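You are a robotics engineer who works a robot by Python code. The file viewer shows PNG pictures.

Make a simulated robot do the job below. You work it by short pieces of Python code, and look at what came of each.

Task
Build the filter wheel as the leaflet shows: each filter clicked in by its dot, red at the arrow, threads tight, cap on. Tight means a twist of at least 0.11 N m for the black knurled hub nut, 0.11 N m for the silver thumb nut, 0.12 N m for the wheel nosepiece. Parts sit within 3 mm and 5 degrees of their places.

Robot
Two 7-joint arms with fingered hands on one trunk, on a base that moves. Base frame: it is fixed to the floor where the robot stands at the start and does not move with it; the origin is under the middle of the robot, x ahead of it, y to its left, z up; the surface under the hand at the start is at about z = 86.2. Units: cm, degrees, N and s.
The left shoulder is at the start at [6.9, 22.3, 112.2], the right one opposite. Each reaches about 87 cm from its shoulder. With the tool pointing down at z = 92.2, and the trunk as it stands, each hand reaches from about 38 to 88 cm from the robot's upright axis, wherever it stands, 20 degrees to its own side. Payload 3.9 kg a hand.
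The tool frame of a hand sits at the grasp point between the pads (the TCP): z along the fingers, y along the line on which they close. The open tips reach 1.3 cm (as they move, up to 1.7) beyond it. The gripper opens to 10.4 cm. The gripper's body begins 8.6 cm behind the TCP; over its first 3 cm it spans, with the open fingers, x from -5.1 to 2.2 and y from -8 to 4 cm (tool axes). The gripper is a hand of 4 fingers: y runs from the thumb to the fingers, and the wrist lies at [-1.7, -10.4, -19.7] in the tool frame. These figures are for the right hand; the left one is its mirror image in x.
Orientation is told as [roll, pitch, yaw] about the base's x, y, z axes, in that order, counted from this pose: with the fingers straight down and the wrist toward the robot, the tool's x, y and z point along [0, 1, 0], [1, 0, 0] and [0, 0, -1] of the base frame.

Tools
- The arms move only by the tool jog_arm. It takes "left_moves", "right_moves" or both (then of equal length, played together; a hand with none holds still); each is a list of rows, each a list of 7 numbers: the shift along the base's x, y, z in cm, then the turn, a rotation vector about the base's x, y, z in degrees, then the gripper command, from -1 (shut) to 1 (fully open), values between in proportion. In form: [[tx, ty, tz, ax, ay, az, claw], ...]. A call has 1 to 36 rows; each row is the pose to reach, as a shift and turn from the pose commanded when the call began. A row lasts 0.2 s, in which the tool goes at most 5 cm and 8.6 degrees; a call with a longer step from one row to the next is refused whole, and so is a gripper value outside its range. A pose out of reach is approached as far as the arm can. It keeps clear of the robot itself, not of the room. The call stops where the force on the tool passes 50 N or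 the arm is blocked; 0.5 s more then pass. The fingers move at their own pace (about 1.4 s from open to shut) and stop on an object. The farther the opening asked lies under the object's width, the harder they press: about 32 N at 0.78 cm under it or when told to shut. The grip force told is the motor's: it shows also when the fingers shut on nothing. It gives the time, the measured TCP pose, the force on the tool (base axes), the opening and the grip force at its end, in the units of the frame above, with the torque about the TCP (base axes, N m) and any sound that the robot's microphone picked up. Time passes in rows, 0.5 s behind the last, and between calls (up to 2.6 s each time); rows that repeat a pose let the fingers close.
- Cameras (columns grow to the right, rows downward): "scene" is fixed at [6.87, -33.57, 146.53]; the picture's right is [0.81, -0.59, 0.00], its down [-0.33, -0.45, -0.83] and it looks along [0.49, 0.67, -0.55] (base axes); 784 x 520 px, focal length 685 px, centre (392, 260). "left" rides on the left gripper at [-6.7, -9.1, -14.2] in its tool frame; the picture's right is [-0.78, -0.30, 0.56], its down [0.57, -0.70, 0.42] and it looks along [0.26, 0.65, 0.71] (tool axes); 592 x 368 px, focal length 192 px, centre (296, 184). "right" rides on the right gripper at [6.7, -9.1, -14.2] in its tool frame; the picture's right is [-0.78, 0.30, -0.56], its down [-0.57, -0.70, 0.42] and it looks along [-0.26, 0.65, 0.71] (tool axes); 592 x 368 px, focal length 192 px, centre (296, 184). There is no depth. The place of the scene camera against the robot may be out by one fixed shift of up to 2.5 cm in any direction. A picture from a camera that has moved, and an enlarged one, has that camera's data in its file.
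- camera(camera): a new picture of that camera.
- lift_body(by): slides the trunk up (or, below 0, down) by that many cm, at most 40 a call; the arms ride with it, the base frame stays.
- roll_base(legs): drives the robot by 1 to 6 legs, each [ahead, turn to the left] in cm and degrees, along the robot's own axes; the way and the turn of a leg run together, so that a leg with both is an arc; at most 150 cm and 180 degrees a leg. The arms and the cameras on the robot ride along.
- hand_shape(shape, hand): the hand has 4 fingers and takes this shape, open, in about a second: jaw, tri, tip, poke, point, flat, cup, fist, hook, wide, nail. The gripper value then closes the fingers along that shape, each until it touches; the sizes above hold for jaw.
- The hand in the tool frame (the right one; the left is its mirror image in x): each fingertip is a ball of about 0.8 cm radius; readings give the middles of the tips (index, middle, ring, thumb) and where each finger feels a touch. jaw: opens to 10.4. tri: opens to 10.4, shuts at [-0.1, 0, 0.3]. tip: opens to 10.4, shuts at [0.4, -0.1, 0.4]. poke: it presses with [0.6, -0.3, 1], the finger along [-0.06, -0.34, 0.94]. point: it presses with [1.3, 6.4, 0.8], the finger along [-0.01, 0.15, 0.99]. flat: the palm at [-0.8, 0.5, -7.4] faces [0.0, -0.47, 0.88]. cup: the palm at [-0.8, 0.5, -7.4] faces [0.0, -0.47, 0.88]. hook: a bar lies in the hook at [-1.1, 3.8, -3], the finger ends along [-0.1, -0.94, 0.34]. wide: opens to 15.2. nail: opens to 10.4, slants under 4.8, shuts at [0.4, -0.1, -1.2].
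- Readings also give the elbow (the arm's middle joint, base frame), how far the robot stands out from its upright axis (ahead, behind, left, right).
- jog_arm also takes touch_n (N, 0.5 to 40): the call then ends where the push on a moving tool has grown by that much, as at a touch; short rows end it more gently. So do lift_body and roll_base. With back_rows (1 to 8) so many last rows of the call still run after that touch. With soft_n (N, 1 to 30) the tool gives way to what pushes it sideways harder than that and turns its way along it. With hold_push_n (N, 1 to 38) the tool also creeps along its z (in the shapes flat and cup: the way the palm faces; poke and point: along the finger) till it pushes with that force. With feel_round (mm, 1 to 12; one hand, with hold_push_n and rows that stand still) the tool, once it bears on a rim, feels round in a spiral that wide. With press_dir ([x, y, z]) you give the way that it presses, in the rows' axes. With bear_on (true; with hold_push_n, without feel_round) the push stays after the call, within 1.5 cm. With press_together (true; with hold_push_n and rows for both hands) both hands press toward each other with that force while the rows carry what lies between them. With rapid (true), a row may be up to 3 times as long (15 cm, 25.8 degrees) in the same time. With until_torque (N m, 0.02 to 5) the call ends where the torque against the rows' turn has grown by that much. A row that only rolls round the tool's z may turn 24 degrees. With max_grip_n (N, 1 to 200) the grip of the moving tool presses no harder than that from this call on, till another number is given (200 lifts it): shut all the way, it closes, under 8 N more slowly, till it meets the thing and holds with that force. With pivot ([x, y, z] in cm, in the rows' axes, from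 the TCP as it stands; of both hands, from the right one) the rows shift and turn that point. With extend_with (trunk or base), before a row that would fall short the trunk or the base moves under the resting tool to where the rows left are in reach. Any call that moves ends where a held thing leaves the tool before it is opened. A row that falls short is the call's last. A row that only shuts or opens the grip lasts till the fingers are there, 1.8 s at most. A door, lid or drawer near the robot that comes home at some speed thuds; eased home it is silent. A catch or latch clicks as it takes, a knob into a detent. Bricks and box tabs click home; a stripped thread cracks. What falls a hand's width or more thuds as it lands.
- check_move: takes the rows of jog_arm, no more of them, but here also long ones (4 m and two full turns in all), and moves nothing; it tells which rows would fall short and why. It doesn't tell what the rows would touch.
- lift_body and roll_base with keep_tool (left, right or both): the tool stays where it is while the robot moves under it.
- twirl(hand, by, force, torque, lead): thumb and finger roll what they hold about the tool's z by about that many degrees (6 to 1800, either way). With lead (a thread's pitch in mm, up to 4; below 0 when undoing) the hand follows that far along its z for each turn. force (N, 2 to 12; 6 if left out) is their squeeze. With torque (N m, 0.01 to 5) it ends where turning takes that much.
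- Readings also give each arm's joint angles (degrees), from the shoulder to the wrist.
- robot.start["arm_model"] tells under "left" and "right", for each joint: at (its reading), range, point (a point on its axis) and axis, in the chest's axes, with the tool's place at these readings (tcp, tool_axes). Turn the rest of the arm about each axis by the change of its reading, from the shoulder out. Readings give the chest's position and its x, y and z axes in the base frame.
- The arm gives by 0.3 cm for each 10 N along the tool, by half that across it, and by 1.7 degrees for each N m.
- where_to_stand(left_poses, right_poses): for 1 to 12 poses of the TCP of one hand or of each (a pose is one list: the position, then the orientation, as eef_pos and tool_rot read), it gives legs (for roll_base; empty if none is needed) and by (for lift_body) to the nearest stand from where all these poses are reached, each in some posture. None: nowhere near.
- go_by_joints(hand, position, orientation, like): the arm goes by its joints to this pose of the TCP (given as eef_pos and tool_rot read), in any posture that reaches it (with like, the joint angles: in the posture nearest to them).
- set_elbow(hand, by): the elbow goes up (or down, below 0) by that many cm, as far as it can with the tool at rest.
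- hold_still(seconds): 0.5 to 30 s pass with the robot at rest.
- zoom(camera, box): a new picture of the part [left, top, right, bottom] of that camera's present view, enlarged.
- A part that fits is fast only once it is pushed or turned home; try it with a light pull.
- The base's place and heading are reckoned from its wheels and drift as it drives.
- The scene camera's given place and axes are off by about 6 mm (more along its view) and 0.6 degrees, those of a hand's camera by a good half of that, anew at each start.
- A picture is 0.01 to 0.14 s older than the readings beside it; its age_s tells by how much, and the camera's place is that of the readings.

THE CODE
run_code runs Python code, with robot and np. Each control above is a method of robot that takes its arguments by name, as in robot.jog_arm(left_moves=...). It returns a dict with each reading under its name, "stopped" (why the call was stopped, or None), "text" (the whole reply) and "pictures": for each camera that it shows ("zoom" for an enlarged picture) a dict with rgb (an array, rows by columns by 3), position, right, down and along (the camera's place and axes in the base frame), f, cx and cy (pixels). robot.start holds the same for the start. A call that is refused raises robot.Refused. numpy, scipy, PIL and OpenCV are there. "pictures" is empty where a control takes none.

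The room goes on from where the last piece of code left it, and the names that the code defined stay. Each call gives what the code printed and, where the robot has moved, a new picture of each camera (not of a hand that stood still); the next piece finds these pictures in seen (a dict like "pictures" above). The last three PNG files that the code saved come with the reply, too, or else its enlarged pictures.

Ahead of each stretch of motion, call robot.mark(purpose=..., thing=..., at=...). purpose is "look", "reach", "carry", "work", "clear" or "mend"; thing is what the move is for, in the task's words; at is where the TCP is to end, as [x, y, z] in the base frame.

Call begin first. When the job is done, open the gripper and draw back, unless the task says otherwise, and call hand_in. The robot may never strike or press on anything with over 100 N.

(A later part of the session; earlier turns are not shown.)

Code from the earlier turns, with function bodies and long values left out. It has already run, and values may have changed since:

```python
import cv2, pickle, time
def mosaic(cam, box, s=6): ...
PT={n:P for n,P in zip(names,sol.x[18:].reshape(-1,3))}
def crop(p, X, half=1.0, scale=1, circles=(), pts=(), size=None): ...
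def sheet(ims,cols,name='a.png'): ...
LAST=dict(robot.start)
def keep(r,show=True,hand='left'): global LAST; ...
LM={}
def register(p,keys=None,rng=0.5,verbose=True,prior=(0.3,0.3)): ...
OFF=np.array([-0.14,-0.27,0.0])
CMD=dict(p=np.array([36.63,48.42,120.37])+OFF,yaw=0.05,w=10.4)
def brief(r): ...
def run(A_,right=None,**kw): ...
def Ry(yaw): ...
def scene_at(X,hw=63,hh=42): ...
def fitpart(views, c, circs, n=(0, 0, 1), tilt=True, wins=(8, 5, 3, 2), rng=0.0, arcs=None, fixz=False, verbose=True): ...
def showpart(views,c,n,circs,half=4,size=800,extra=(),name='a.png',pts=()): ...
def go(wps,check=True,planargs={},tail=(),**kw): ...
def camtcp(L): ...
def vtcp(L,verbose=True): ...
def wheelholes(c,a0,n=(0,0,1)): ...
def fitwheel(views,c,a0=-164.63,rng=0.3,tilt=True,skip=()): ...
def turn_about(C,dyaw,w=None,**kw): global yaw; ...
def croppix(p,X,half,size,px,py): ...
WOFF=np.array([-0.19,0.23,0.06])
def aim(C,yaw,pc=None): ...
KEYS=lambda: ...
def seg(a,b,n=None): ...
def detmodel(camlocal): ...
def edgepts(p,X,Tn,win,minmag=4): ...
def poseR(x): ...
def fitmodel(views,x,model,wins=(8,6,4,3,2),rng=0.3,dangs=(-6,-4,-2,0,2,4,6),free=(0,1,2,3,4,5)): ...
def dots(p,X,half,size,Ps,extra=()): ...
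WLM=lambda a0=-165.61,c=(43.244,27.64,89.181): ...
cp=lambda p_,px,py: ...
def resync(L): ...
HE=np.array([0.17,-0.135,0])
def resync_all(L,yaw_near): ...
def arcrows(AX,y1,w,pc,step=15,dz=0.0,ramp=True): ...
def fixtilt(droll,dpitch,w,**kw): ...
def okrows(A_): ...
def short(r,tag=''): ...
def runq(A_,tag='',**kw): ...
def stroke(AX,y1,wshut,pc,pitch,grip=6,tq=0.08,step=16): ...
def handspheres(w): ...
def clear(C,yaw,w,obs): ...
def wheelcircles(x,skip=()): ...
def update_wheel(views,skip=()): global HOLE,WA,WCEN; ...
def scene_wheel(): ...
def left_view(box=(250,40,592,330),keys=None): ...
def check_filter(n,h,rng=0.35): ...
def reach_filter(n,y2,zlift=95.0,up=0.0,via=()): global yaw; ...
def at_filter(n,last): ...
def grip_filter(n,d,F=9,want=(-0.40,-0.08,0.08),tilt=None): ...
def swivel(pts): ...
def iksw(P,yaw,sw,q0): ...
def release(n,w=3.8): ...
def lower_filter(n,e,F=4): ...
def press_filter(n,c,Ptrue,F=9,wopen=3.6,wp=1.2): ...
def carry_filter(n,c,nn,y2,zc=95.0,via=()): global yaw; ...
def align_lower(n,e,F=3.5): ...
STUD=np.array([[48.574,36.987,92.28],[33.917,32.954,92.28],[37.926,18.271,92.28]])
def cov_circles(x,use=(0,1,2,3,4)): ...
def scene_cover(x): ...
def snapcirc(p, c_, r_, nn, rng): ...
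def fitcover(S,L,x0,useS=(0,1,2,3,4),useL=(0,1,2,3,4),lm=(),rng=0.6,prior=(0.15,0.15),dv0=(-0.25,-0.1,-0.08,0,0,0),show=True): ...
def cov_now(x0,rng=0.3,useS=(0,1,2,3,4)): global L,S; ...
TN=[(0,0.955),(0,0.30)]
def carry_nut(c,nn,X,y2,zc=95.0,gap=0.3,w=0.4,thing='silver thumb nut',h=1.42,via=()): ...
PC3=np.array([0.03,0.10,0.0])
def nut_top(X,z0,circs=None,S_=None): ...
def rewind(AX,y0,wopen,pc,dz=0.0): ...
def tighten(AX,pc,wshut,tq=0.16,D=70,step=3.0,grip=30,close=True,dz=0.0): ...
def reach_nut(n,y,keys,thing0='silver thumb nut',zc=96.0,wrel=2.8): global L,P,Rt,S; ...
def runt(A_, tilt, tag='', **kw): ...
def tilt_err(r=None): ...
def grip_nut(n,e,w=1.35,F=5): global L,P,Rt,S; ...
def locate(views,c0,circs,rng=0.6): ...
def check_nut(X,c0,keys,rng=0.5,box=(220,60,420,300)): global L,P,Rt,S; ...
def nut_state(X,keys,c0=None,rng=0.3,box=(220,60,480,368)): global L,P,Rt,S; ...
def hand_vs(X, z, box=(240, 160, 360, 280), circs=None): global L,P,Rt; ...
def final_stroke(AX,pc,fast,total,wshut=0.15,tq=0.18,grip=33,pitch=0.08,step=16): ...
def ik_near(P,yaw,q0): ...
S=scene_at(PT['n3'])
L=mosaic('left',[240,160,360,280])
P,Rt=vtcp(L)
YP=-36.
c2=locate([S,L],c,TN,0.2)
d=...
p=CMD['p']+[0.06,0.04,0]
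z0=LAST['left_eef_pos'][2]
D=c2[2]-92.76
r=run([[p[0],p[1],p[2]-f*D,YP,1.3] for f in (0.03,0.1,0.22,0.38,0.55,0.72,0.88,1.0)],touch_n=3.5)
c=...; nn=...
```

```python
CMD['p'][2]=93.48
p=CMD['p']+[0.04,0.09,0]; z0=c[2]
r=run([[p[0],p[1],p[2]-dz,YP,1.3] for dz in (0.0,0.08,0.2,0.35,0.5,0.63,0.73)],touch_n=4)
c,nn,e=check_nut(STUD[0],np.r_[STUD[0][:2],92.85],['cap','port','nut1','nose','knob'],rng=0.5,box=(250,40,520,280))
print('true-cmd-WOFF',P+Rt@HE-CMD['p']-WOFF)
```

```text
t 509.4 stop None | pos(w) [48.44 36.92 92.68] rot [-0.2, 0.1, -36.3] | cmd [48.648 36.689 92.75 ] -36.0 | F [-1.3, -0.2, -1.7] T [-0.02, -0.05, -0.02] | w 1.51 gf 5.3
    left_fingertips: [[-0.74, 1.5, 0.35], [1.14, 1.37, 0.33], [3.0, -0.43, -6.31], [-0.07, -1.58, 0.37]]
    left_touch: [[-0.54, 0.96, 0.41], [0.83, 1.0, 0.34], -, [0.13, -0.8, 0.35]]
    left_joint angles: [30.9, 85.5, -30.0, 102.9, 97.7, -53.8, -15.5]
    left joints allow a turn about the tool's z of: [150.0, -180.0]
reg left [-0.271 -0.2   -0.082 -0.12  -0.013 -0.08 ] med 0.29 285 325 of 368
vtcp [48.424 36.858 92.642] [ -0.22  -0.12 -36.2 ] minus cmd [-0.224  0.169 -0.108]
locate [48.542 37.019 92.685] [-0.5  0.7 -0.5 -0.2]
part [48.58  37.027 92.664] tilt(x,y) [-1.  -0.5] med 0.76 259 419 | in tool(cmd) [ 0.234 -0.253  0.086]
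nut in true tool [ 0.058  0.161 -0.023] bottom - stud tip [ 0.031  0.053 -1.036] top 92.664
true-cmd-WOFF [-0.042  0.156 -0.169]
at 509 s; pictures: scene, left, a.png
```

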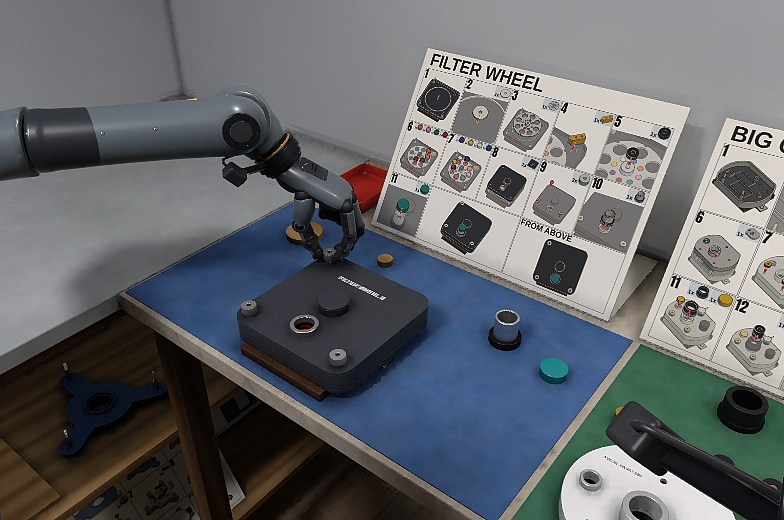

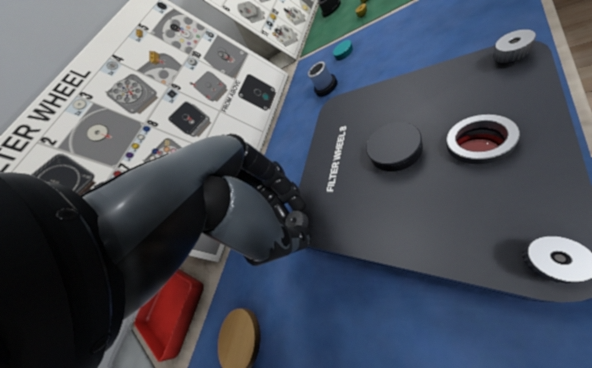

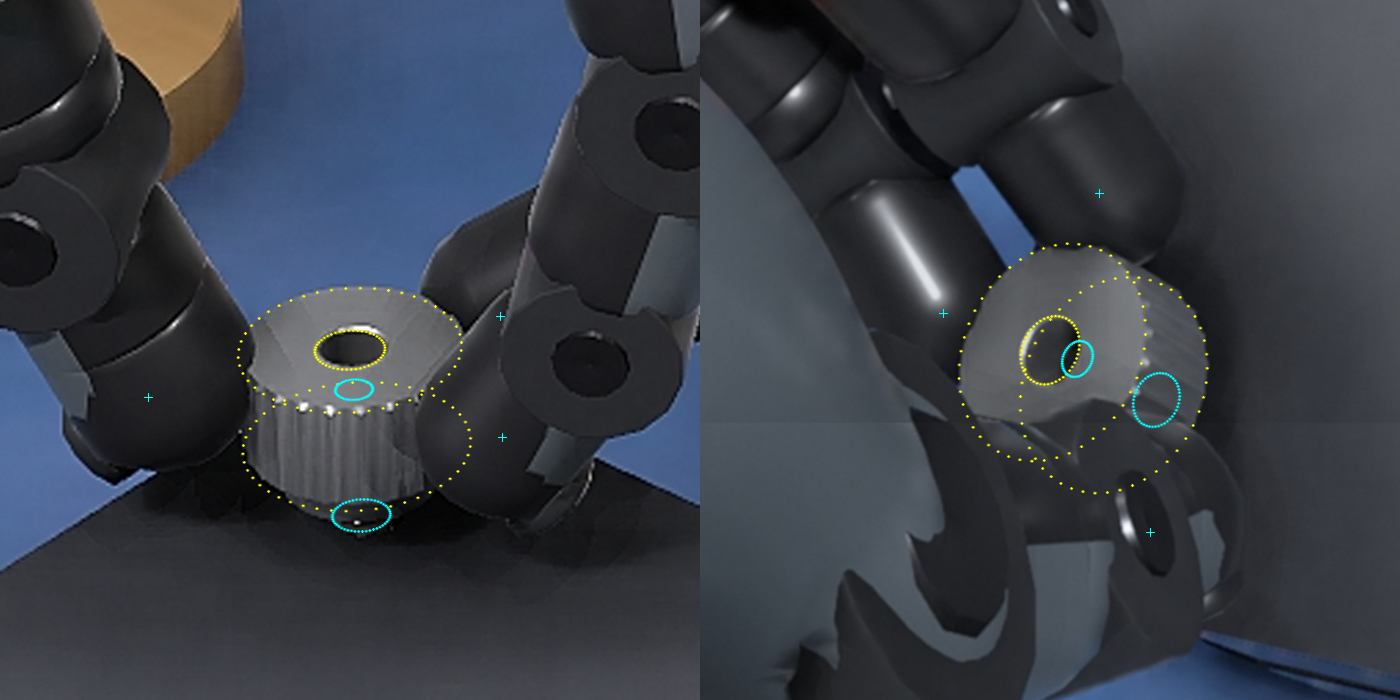

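```python
AXN3=STUD[0].copy(); AX=STUD[0]-[-0.04,0.13,0]
robot.mark(purpose='work',thing='silver thumb nut',at=[48.7,36.7,92.4])
z,im0=nut_top(AXN3,92.69,S_=S); ZS=[z]
A_=arcrows(AX,-183,0.9,PC3,step=16,dz=-0.04); assert okrows(A_)
r=runq(A_,'turn',until_torque=0.09,max_grip_n=8)
assert not r['stopped']
r=rewind(AX,62,2.9,PC3); z,im=nut_top(AXN3,z-0.03); ZS.append(z); e=hand_vs(AXN3,z); print(np.round(ZS,3))
sheet([im0,im,crop(L,np.r_[AXN3[:2],z],3,size=500,circles=[(np.r_[AXN3[:2],z],0.955)])],3)
```

```text
top z 92.713 side -0.014 141 170
turn t 512.1 | stop None | rot [0.3, 0.0, 176.8] F [-0.6, 3.0, -1.7] T [0.05, 0.03, 0.0] w 1.42 gf 7.6 q [88.0, 50.8, -95.6, 51.8, 117.7, -114.7, -166.8] []
back t 516.7 | stop None | rot [-0.1, -0.1, 61.8] F [0.0, -0.4, 0.3] T [-0.01, 0.01, -0.02] w 2.98 gf 0.1 q [94.9, 82.2, -108.5, 113.7, 62.4, -78.3, 118.5] []
   top z 92.667 side -0.01 34 50
reg left [-0.085 -0.212 -0.056 -0.     0.     0.   ] med 0.43 74 114 of 120
   part in true tool [0.273 0.125 0.232] true-cmd-WOFF [ 0.162 -0.007  0.129]
[92.713 92.667]
at 517 s; pictures: scene, left, a.png
```

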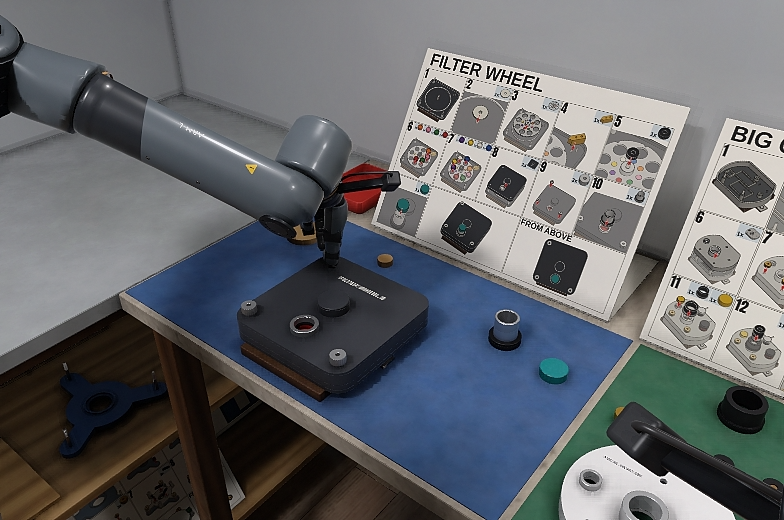

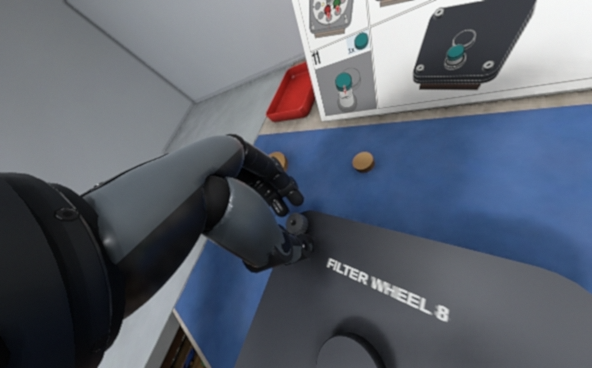

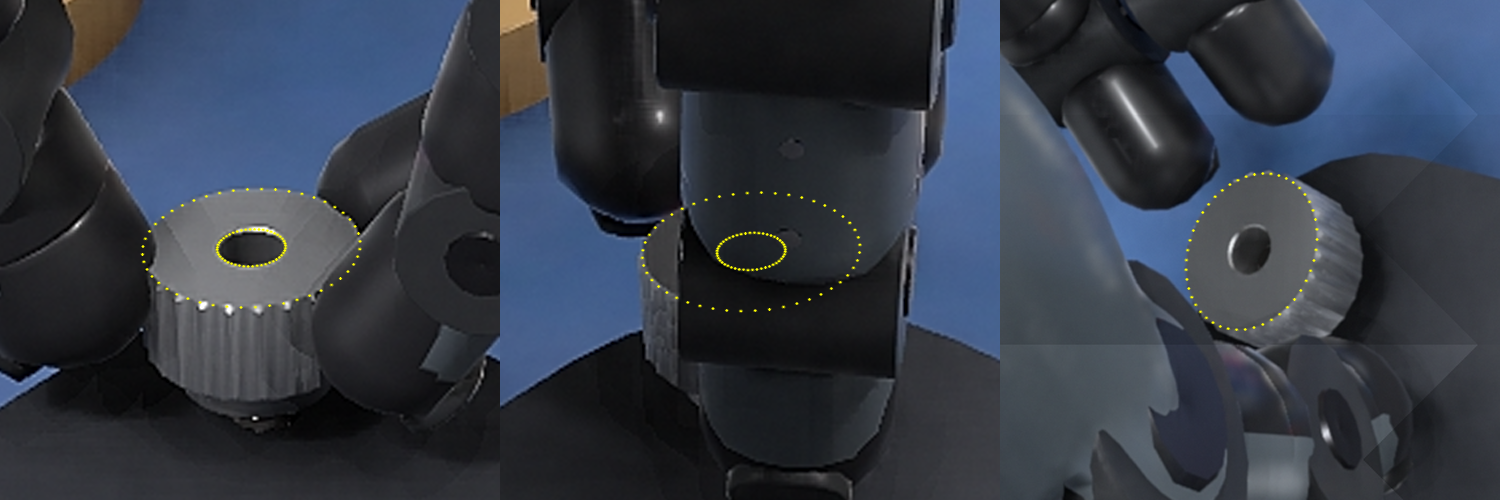

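```python
def stroke2(AX,y1,e,ztop,grip,wshut=0.7,tq=0.09,step=20,pc=None,zoff=0.0,pitch=0.08,want=(0.08,0.08,-0.02)):
    # e: part in the tool, as measured; the correction fades out over the first 90 degrees
    pc=PC3 if pc is None else pc; y0=CMD['yaw']; d=0.8*Ry(y0)@(e-np.array(want)); p1=CMD['p']+d; rows=[]
    if np.linalg.norm(d)>0.1: rows.append([*p1,y0,CMD['w']-0.4])
    else: p1=CMD['p'].copy()
    rows.append([*p1,y0,wshut])
    base=lambda y:np.r_[aim([AX[0],AX[1],0],y,pc)[:2],ztop+zoff-pitch*(y0-y)/360]; e0=p1-base(y0)
    for a in arcrows(AX,y1,wshut,pc,step=step):
        y=a[3]; rows.append([*(base(y)+e0*max(0,1-(y0-y)/90)),y,wshut])
    assert okrows(rows); return runq(rows,'turn',until_torque=tq,max_grip_n=grip),e0
def rewind2(AX,y0,wopen,e0,pc=None,step=22):
    pc=PC3 if pc is None else pc; rows=[[*CMD['p'],CMD['yaw'],wopen]]
    for a in arcrows(AX,y0,wopen,pc,step=step):
        a=np.array(a); a[:3]+=e0*max(0,1-(y0-a[3])/90); rows.append(a.tolist())
    assert okrows(rows); return runq(rows,'back')
z=92.68; turned=147
for k in range(4):
    r,e0=stroke2(AX,-183,e,z,10,zoff=0.03); turned+=245; z-=0.0544
    if r['stopped']: print(r['text']); break
    r=rewind2(AX,62,2.9,e0); zz,im=nut_top(AXN3,z); e=hand_vs(AXN3,z); print('e0',e0,'z',round(z,3),turned)
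    if np.hypot(e[0]-0.08,e[1]-0.08)>0.45: break
sheet([im,crop(L,np.r_[AXN3[:2],z],2,size=500,circles=[(np.r_[AXN3[:2],z],0.955),(STUD[0],0.16,(0,255,255))])],2)
```

```text
turn t 521.2 | stop None | rot [0.2, -0.2, 176.6] F [-3.2, 0.0, -0.8] T [0.02, 0.04, -0.01] w 1.35 gf 9.2 q [87.8, 50.9, -95.4, 51.9, 117.4, -114.9, -167.1] []
back t 525.9 | stop None | rot [-0.2, 0.1, 61.8] F [-0.3, 0.1, -0.4] T [-0.01, 0.0, 0.0] w 3.0 gf 0.0 q [95.8, 82.2, -110.4, 114.0, 62.2, -77.3, 119.2] []
   top z 92.668 side -0.019 13 24
reg left [-0.067 -0.06   0.013 -0.     0.001  0.   ] med 0.36 72 112 of 120
   part in true tool [-0.022  0.047 -0.053] true-cmd-WOFF [0.058 0.098 0.059]
e0 [-0.119  0.104 -0.202] z 92.626 392
turn t 530.4 | stop None | rot [0.2, 0.2, 176.7] F [-1.2, 0.6, -0.3] T [-0.01, 0.03, 0.05] w 1.56 gf 7.1 q [88.2, 51.4, -95.7, 52.6, 117.9, -114.6, -166.6] []
back t 535.0 | stop None | rot [0.0, -0.1, 61.8] F [0.5, 0.4, 0.1] T [-0.01, 0.02, 0.03] w 2.89 gf 0.0 q [95.1, 82.2, -109.8, 114.0, 61.9, -77.6, 119.2] []
   top z 92.564 side -0.218 39 47
reg left [-0.014 -0.089  0.076  0.    -0.     0.   ] med 0.36 73 112 of 120
   part in true tool [ 0.001  0.117 -0.036] true-cmd-WOFF [0.045 0.025 0.075]
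e0 [-0.119  0.104 -0.202] z 92.571 637
turn t 539.4 | stop None | rot [0.3, 0.2, 176.9] F [-1.9, 1.4, -0.2] T [0.02, -0.01, 0.01] w 1.21 gf 8.2 q [87.6, 51.3, -95.0, 52.7, 117.5, -114.6, -166.3] []
back t 543.9 | stop None | rot [-0.1, -0.1, 61.9] F [-0.8, 0.2, -0.1] T [0.04, -0.01, -0.01] w 2.8 gf 0.1 q [94.7, 82.3, -109.3, 113.9, 61.9, -77.8, 119.1] []
   top z 92.638 side -0.219 36 46
reg left [-0.009 -0.068 -0.011 -0.    -0.001  0.   ] med 0.34 72 107 of 120
   part in true tool [-0.026 -0.025  0.007] true-cmd-WOFF [0.089 0.162 0.119]
e0 [-0.119  0.104 -0.202] z 92.517 882
turn t 548.5 | stop None | rot [0.6, 0.2, 177.0] F [-1.7, 1.7, -0.8] T [-0.01, -0.03, 0.04] w 1.48 gf 10.1 q [87.9, 51.4, -95.1, 52.6, 117.8, -114.7, -166.6] []
back t 553.0 | stop None | rot [-0.3, -0.2, 61.9] F [-1.0, -0.4, 0.1] T [0.02, 0.01, -0.01] w 2.84 gf 0.1 q [94.3, 82.1, -108.8, 114.1, 61.6, -77.9, 119.6] []
   top z 92.465 side -0.003 20 34
reg left [-0.044 -0.019  0.065  0.     0.001  0.   ] med 0.48 68 107 of 120
   part in true tool [ 0.099  0.175 -0.063] true-cmd-WOFF [0.07  0.041 0.071]
e0 [-0.084 -0.01  -0.224] z 92.462 1127
at 553 s; pictures: scene, left, a.png
```

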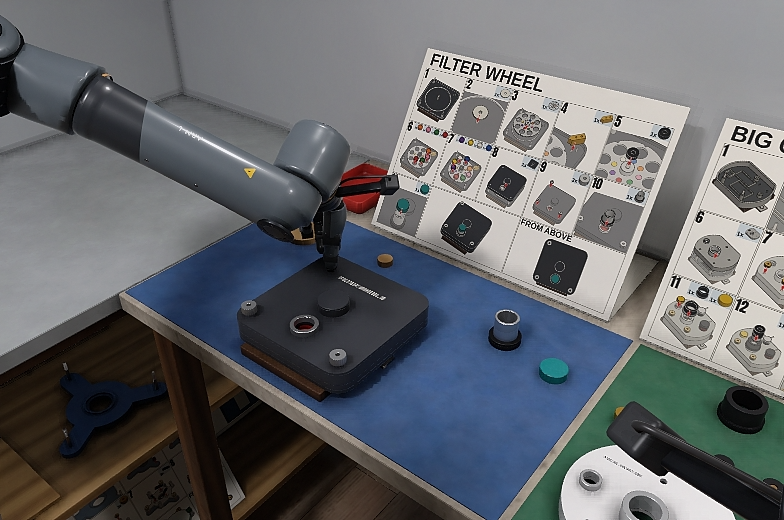

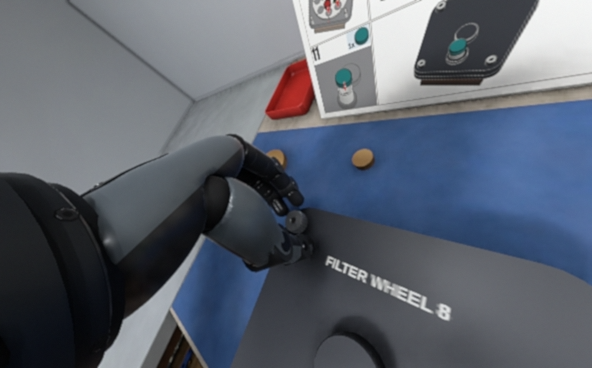

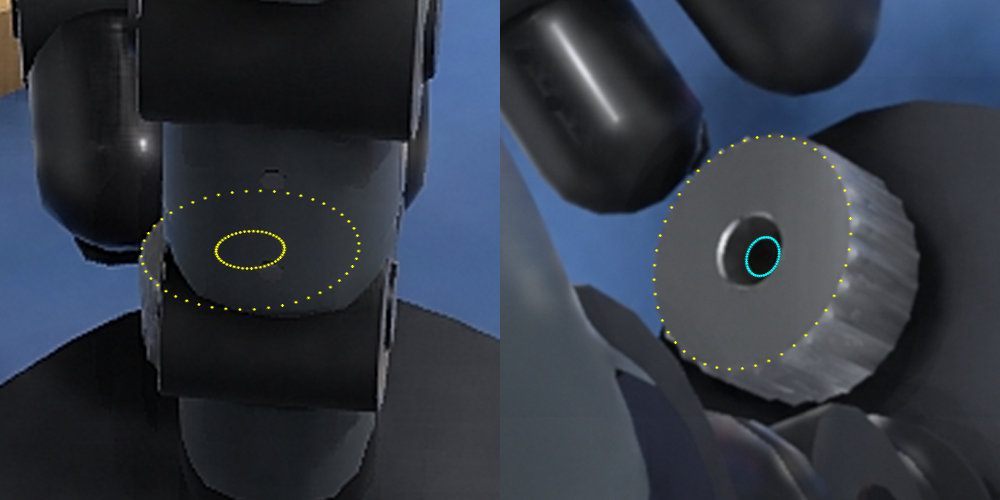

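```python
r,e0=stroke2(AX,-183,e,z,10,zoff=0.06); turned+=245; z-=0.0544
assert not r['stopped']
r=rewind2(AX,62,2.9,e0); e=hand_vs(AXN3,z)
im=crop(L,np.r_[AXN3[:2],z],2,size=500,circles=[(np.r_[AXN3[:2],z],0.955),(STUD[0],0.16,(0,255,255))])
def final2(AX,e,ztop,fast,total,wshut=0.15,tq=0.19,grip=33,pitch=0.08,step=20,pc=None,zoff=0.06,want=(0.08,0.08,-0.02)):
    pc=PC3 if pc is None else pc; y0=CMD['yaw']; d=0.8*Ry(y0)@(e-np.array(want)); p1=CMD['p']+d; rows=[]
    if np.linalg.norm(d)>0.1: rows.append([*p1,y0,CMD['w']-0.4])
    else: p1=CMD['p'].copy()
    rows.append([*p1,y0,wshut]); angs=[]; a=0; k=0
    while a<fast-8: a+=min(step,(k+0.8)*step/2.5,max(5,(fast-a)*0.6)); angs.append(a); k+=1
    n_=min(36-len(rows)-len(angs),int(np.ceil((total-a)/3.0))); print('slow step',round((total-a)/n_,1)); angs+=list(np.linspace(a,total,n_+1)[1:])
    base=lambda y:np.r_[aim([AX[0],AX[1],0],y,pc)[:2],ztop+zoff-pitch*min(y0-y,fast)/360]; e0=p1-base(y0)
    rows+=[[*(base(y0-a)+e0*max(0,1-a/90)),y0-a,wshut] for a in angs]; assert okrows(rows)
    r=runq(rows,'tight',until_torque=tq,max_grip_n=grip)
    if r['stopped']:
        y=r['left_tool_rot'][2]; y+=360*round((y0-total/2-y)/360); print('   turned',round(y0-y,1))
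        CMD['yaw']=y+0.3; CMD['p']=np.array(r['left_eef_pos'])+OFF-[-0.03,0.10,0.0]
    print([l for l in r['text'].split('\n') if 'stop' in l or 'heard' in l]); return r
r=final2(AX,e,z,165,245)
for k in range(2):
    r=keep(robot.hold_still(seconds=0.5),False); print(r['time_s'],r['left_torque'],r['left_ft_force'],r['left_tool_rot'],r['left_gripper_force'])
sheet([im],1)
```

```text
turn t 557.5 | stop None | rot [0.3, 0.1, 176.6] F [3.2, 2.1, -0.7] T [0.01, -0.01, 0.01] w 1.5 gf 10.2 q [87.2, 51.2, -94.3, 52.3, 116.6, -114.9, -166.8] []
back t 561.9 | stop None | rot [-0.1, -0.1, 61.7] F [0.5, 0.3, 0.4] T [0.0, 0.01, -0.04] w 2.9 gf 0.1 q [94.3, 82.0, -109.0, 113.9, 61.6, -77.7, 119.3] []
reg left [-0.124 -0.067  0.059  0.     0.001  0.   ] med 0.5 69 109 of 120
   part in true tool [ 0.141  0.138 -0.114] true-cmd-WOFF [0.124 0.054 0.019]
slow step 3.5
tight t 573.6 | stop None | rot [0.3, 0.1, 176.5] F [-5.8, -4.7, 11.5] T [-0.04, 0.07, 0.08] w 0.02 gf 5.4 q [87.4, 51.5, -93.4, 53.0, 116.5, -115.6, -166.0] []
[]
574.1 [-0.05, 0.03, 0.05] [-5.7, -4.1, 10.6] [0.2, 0.1, 176.4] 4.9
574.6 [-0.02, 0.05, 0.02] [-5.5, -3.5, 11.4] [0.2, 0.1, 176.4] 5.0
at 575 s; pictures: scene, left, a.png
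```

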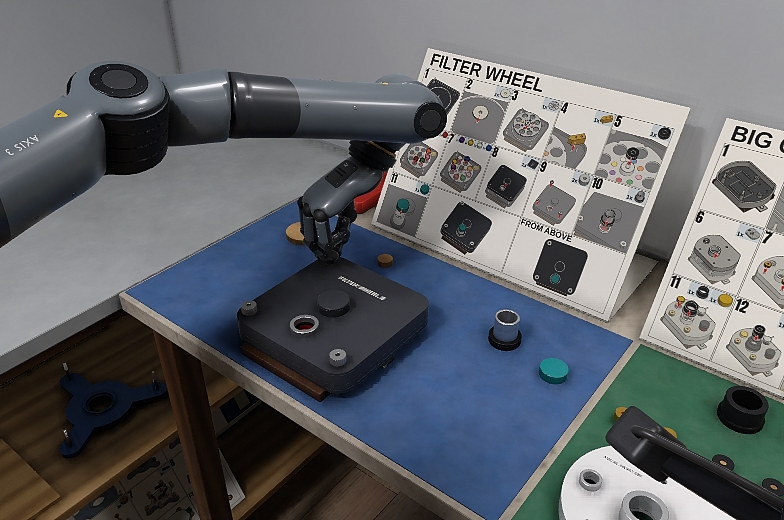

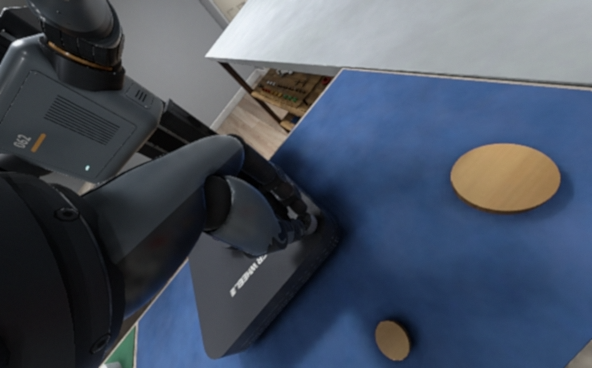

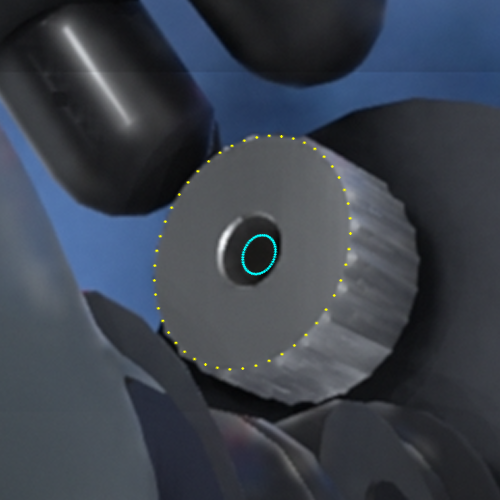

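```python
brief(LAST)
S=scene_at(AXN3,66,44); L=mosaic('left',[240,160,360,280]); L['dv']=np.r_[-0.22,-0.12,-0.08,0,0,0]
sheet([crop(p_,np.r_[AXN3[:2],92.4],3.5,size=700,circles=[(np.r_[AXN3[:2],92.39],0.955)]) for p_ in (S,L)],2)
```

```text
t 574.6 stop None | pos(w) [48.5  36.39 93.15] rot [0.2, 0.1, 176.4] | cmd [48.905 36.652 92.431] -183.0 | F [-5.5, -3.5, 11.4] T [-0.02, 0.05, 0.02] | w 0.02 gf 5.0
    left_mean force: [-5.7, -3.64, 11.34]
    left_fingertips: [[-0.77, 1.22, 0.49], [1.03, 0.37, 0.31], [3.04, -0.71, -5.66], [0.25, -0.66, 0.25]]
    left_touch: [[-0.69, 0.89, 0.94], -, -, [0.22, -0.66, 0.77]]
    left_joint angles: [87.4, 51.5, -93.4, 53.0, 116.5, -115.6, -166.0]
at 575 s; pictures: a.png
```

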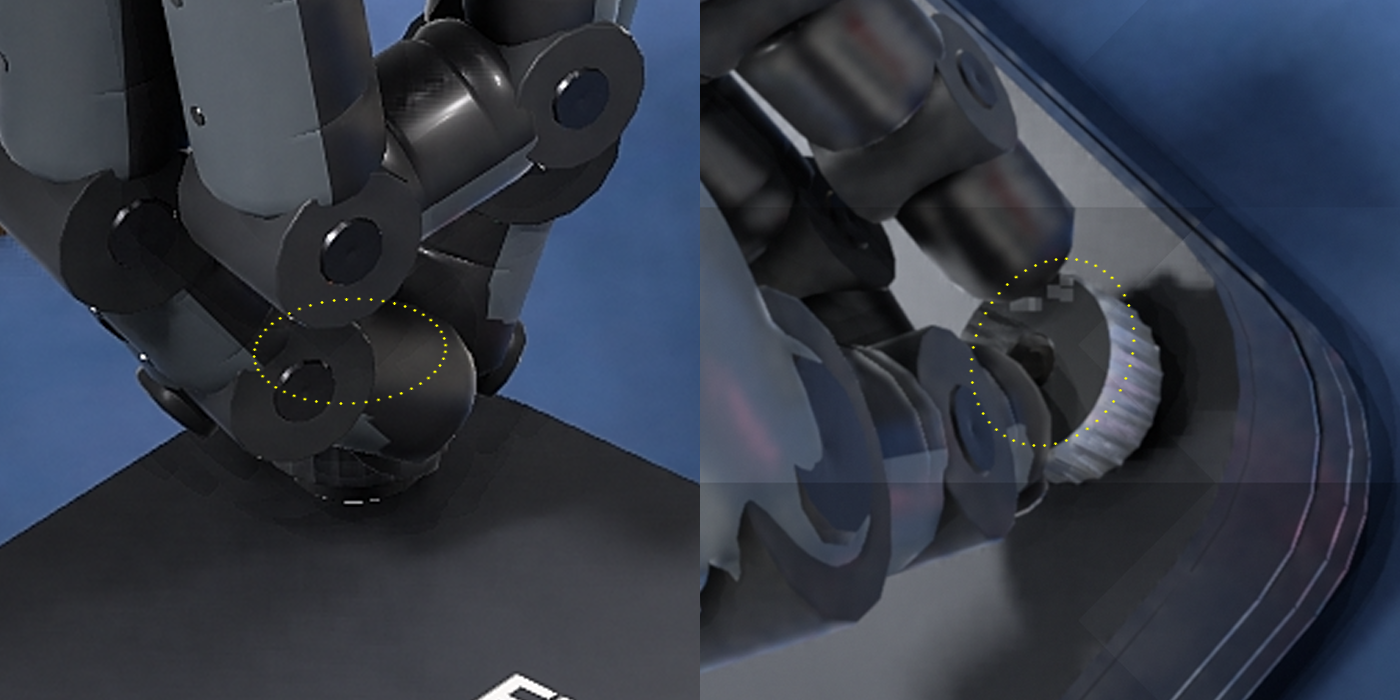

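```python
robot.mark(purpose='mend',thing='silver thumb nut',at=[48.7,36.7,92.4])
p=CMD['p'].copy(); y=CMD['yaw']
runq([[p[0],p[1],p[2]+0.5,y,0.15],[p[0],p[1],p[2]+0.9,y,0.6],[p[0],p[1],p[2]+0.9,y,3.0]],'open')
A_=arcrows(AX,-5,3.0,PC3,step=22,dz=92.47-CMD['p'][2]); assert okrows(A_); r=runq(A_,'back')
z,im=nut_top(AXN3,92.40); e=hand_vs(AXN3,z)
sheet([im,crop(L,np.r_[AXN3[:2],z],2.2,size=500,circles=[(np.r_[AXN3[:2],z],0.955),(STUD[0],0.16,(0,255,255))])],2)
```

```text
open t 576.1 | stop None | rot [0.0, 0.1, 176.6] F [0.8, 0.4, 0.6] T [0.01, 0.06, 0.03] w 3.25 gf 0.1 q [89.1, 51.1, -96.3, 52.1, 118.3, -115.2, -166.8] []
back t 578.9 | stop None | rot [-0.1, -0.2, -4.9] F [0.4, 0.7, 0.3] T [-0.02, 0.0, -0.01] w 3.23 gf 0.0 q [100.1, 97.4, -118.4, 115.6, 70.1, -32.0, 45.6] []
   top z 92.386 side -0.019 143 174
reg left [-0.01  -0.194 -0.145  0.    -0.    -0.   ] med 0.31 72 111 of 120
   part in true tool [-0.093 -0.114  0.302] true-cmd-WOFF [0.183 0.234 0.159]
at 579 s; pictures: scene, left, a.png
```

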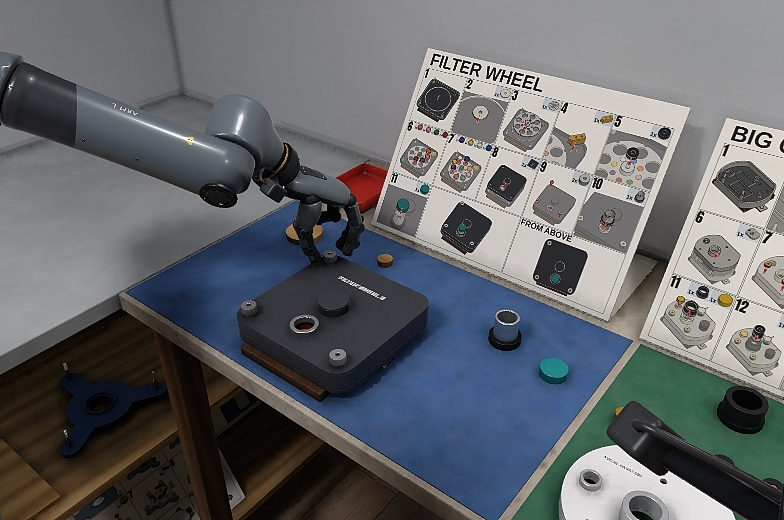

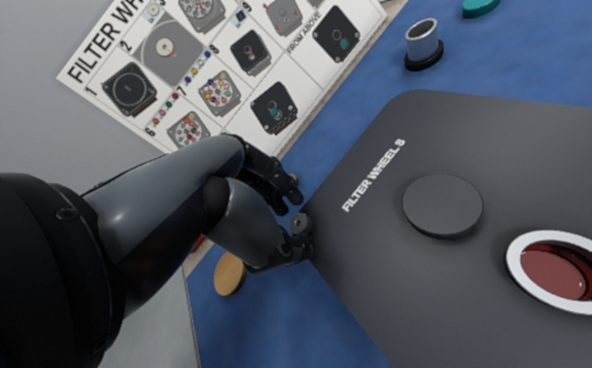

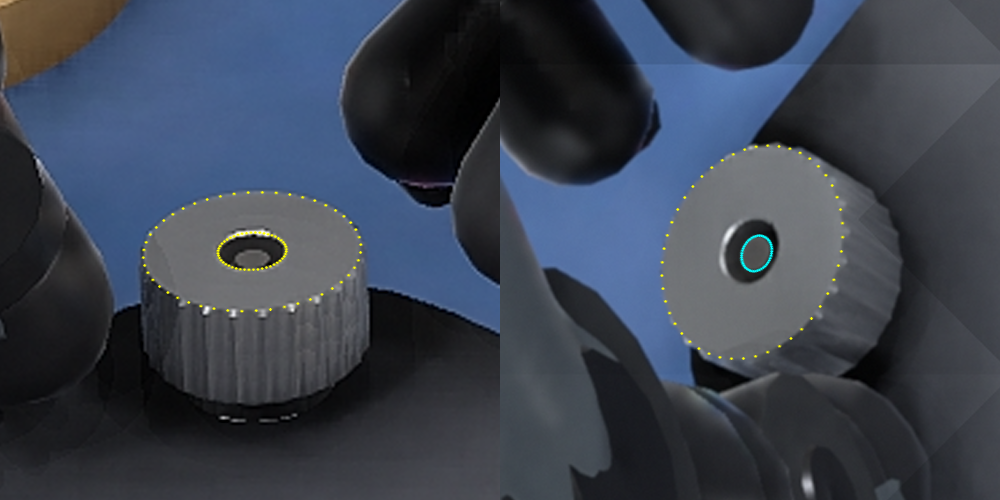

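```python
y=CMD['yaw']; d=0.9*Ry(y)@(e-np.array([0.08,0.08,-0.08])); p=CMD['p']+d
r=runq([[*(CMD['p']+0.6*d),y,2.9],[*p,y,2.5]],'centre'); e=hand_vs(AXN3,z)
Sa=scene_at(AXN3,66,44)
sheet([crop(Sa,np.r_[AXN3[:2],92.2],2.6,size=600),crop(L,np.r_[AXN3[:2],z],2.6,size=600,circles=[(np.r_[AXN3[:2],z],0.955),(STUD[0],0.16,(0,255,255))])],2)
```

```text
centre t 579.8 | stop None | rot [-0.1, -0.1, -5.0] F [0.3, -0.9, 0.1] T [0.02, -0.01, -0.05] w 2.35 gf 0.1 q [99.4, 97.5, -118.5, 116.1, 68.7, -31.5, 46.6] []
reg left [-0.218 -0.207 -0.011 -0.     0.001 -0.   ] med 0.62 71 114 of 120
   part in true tool [ 0.152  0.228 -0.073] true-cmd-WOFF [0.01  0.159 0.126]
at 580 s; pictures: scene, left, a.png
```

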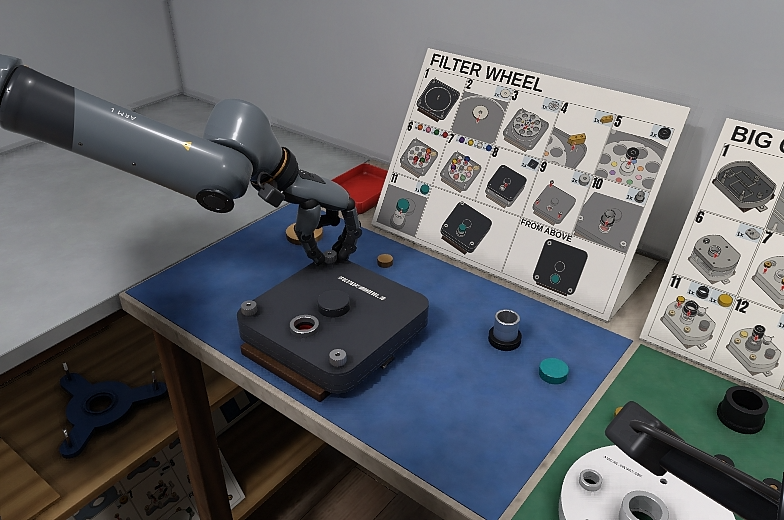

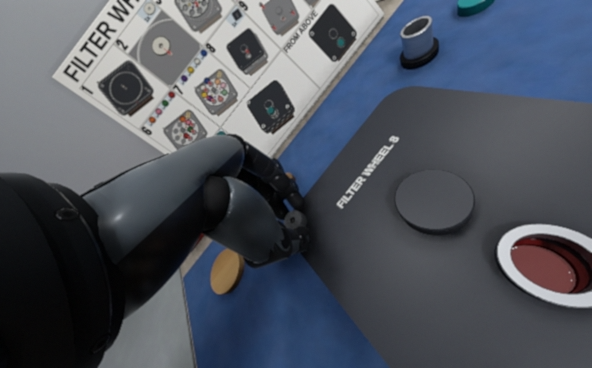

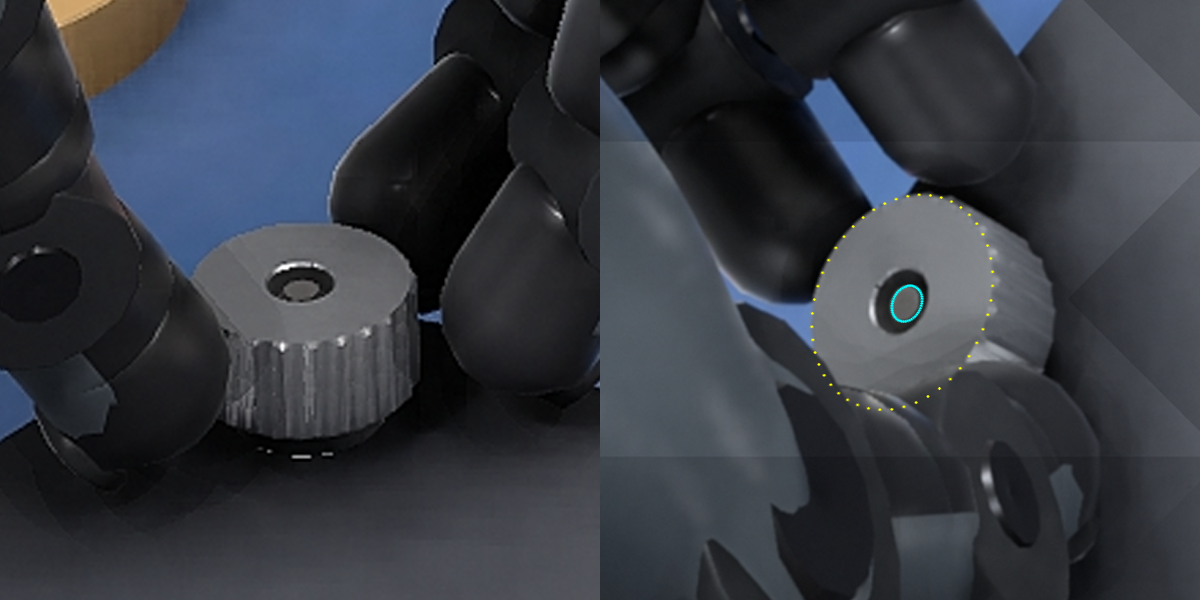

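```python
robot.mark(purpose='work',thing='silver thumb nut',at=[48.6,36.7,92.2])
pcl=np.array([0.12,0.17,0]); AXl=CMD['p']+WOFF+Ry(CMD['yaw'])@pcl
r=tighten(AXl,pcl,0.15,tq=0.19,D=60,step=2.5,grip=32); brief(r)
Sb=scene_at(AXN3,66,44)
r=keep(robot.hold_still(seconds=0.5),False); print(r['time_s'],r['left_torque'],r['left_ft_force'],r['left_tool_rot'],r['left_gripper_force'])
e=hand_vs(AXN3,92.38)
sheet([crop(p_,np.r_[AXN3[:2],92.2],2.6,size=600) for p_ in (Sa,Sb,L)],3)
```

```text
grip t 581.3 | stop None | rot [-0.1, -0.1, -4.9] F [-1.7, -1.5, 0.2] T [0.04, 0.03, 0.05] w 1.12 gf 22.3 q [99.4, 97.5, -118.5, 116.2, 68.6, -31.5, 46.7] []
[[-0.81, 1.27, 0.32], [1.08, 1.33, 0.4], [3.02, -0.68, -6.18], [-0.09, -1.32, 0.31]] [[-0.5, 0.86, 0.33], [0.81, 1.04, 0.45], None, [0.07, -0.83, 0.33]]
tight t 585.7 | stop stopped in row 12 (left hand): the torque grew by the amount asked; the commanded pose is now the measured one | rot [0.2, 0.2, -31.1] F [-1.0, 0.0, 1.2] T [0.02, 0.0, 0.2] w 0.94 gf 32.5 q [97.0, 95.2, -110.8, 106.5, 111.9, -32.3, -13.1] []
   turned 26.1
['left_torque: [0.02, 0.0, 0.2]', 'right_torque: [-0.02, 0.02, -0.03]', 'stopped in row 12 (left hand): the torque grew by the amount asked; the commanded pose is now the measured one']
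t 585.7 stop stopped in row 12 (left hand): the torque grew by the amount asked; the commanded pose is now the measured one | pos(w) [48.26 36.69 92.16] rot [0.2, 0.2, -31.1] | cmd [48.486 36.555 92.126] -30.85 | F [-1.0, 0.0, 1.2] T [0.02, 0.0, 0.2] | w 0.94 gf 32.5
    left_fingertips: [[-0.82, 1.26, 0.42], [1.08, 1.33, 0.4], [3.0, -0.39, -6.39], [-0.02, -1.22, 0.15]]
    left_touch: [[-0.43, 0.87, 0.32], [0.83, 1.05, 0.49], -, [0.12, -0.87, 0.23]]
    left_joint angles: [97.0, 95.2, -110.8, 106.5, 111.9, -32.3, -13.1]
    left joints allow a turn about the tool's z of: [160.0, 0.0]
    stopped in row 12 (left hand): the torque grew by the amount asked; the commanded pose is now the measured one
586.2 [0.03, -0.02, 0.2] [-1.6, -0.2, 2.2] [0.2, 0.2, -31.1] 32.3
reg left [-0.254 -0.288 -0.028  0.    -0.001 -0.   ] med 0.54 58 80 of 120
   part in true tool [ 0.299  0.247 -0.117] true-cmd-WOFF [-0.088  0.074  0.077]
at 586 s; pictures: scene, left, a.png
```

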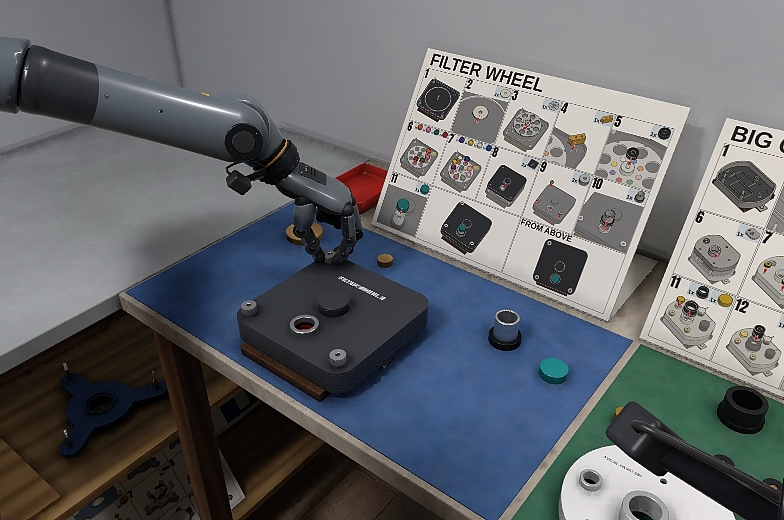

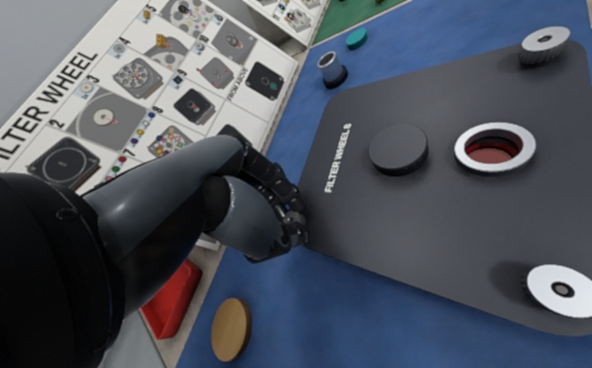

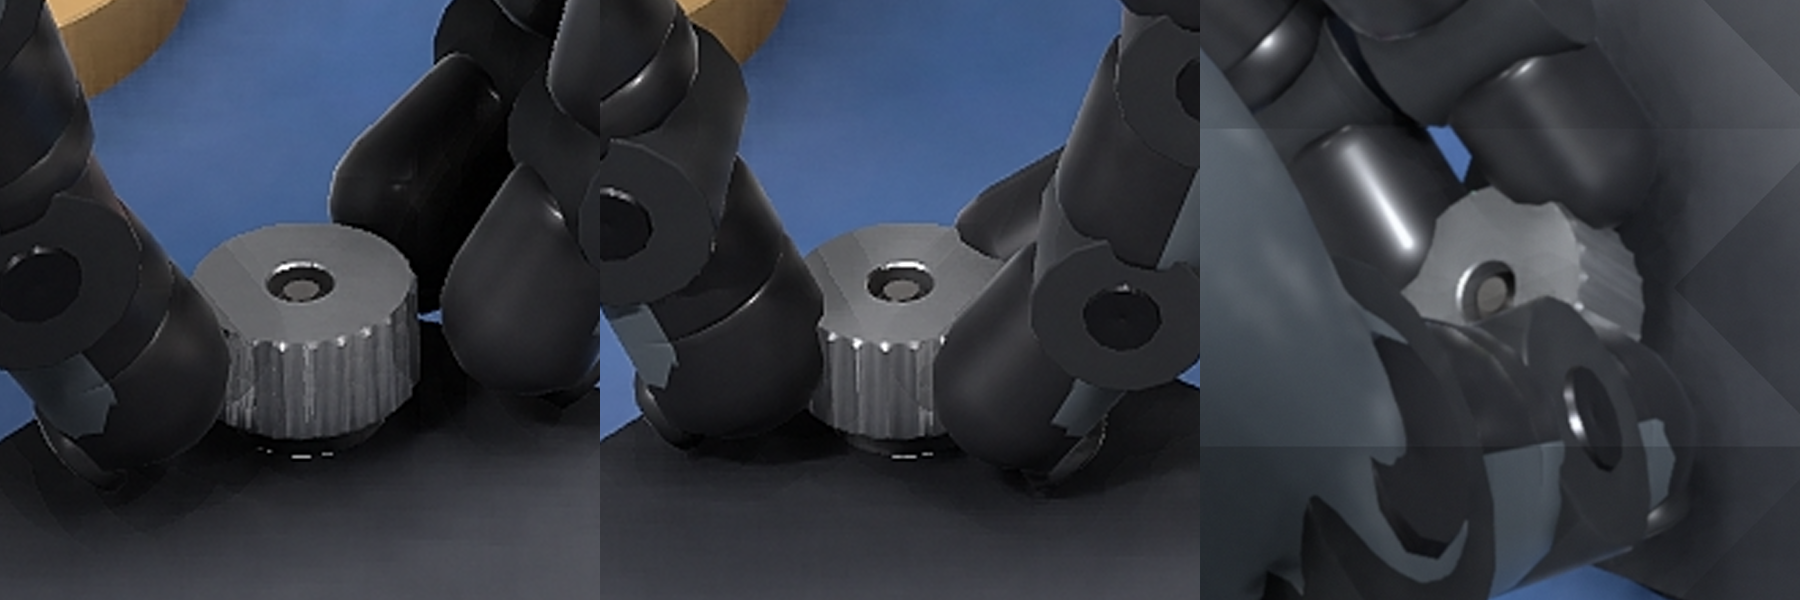

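```python
NO=PT['nose'].copy(); print(LM['nose'],LM['cap'])
Sn=scene_at(NO-[0,0,2],66,44); Sc_=scene_at(PT['cap'],66,44)
Ln=mosaic('left',[300,20,400,100]); Ln['dv']=np.r_[-0.25,-0.2,-0.05,0,0,0]; register(Ln,['nose','cap'],rng=0.4,prior=(0.2,0.1))
Rn=mosaic('right',[40,0,170,100])
cs=[(NO,1.305),(NO,1.55),(np.r_[NO[:2],87.45],2.1),(np.r_[NO[:2],86.85],2.1),(np.r_[NO[:2],86.27],1.27,(0,255,255))]
sheet([crop(Sn,NO-[0,0,2],3.6,size=750,circles=cs),crop(Ln,NO-[0,0,2],3.6,size=750,circles=cs),cv2.resize(Rn['rgb'],(750,577)),crop(Sc_,PT['cap'],3,size=750,circles=LM['cap'])],2)
```

```text
[(array([60.752, 13.437, 90.275]), 1.305)] [(array([61.072,  5.164, 87.499]), 1.701)]
reg left [-0.339 -0.186 -0.1   -0.129 -0.053  0.005] med 0.21 157 178 of 182
at 586 s; pictures: a.png
```

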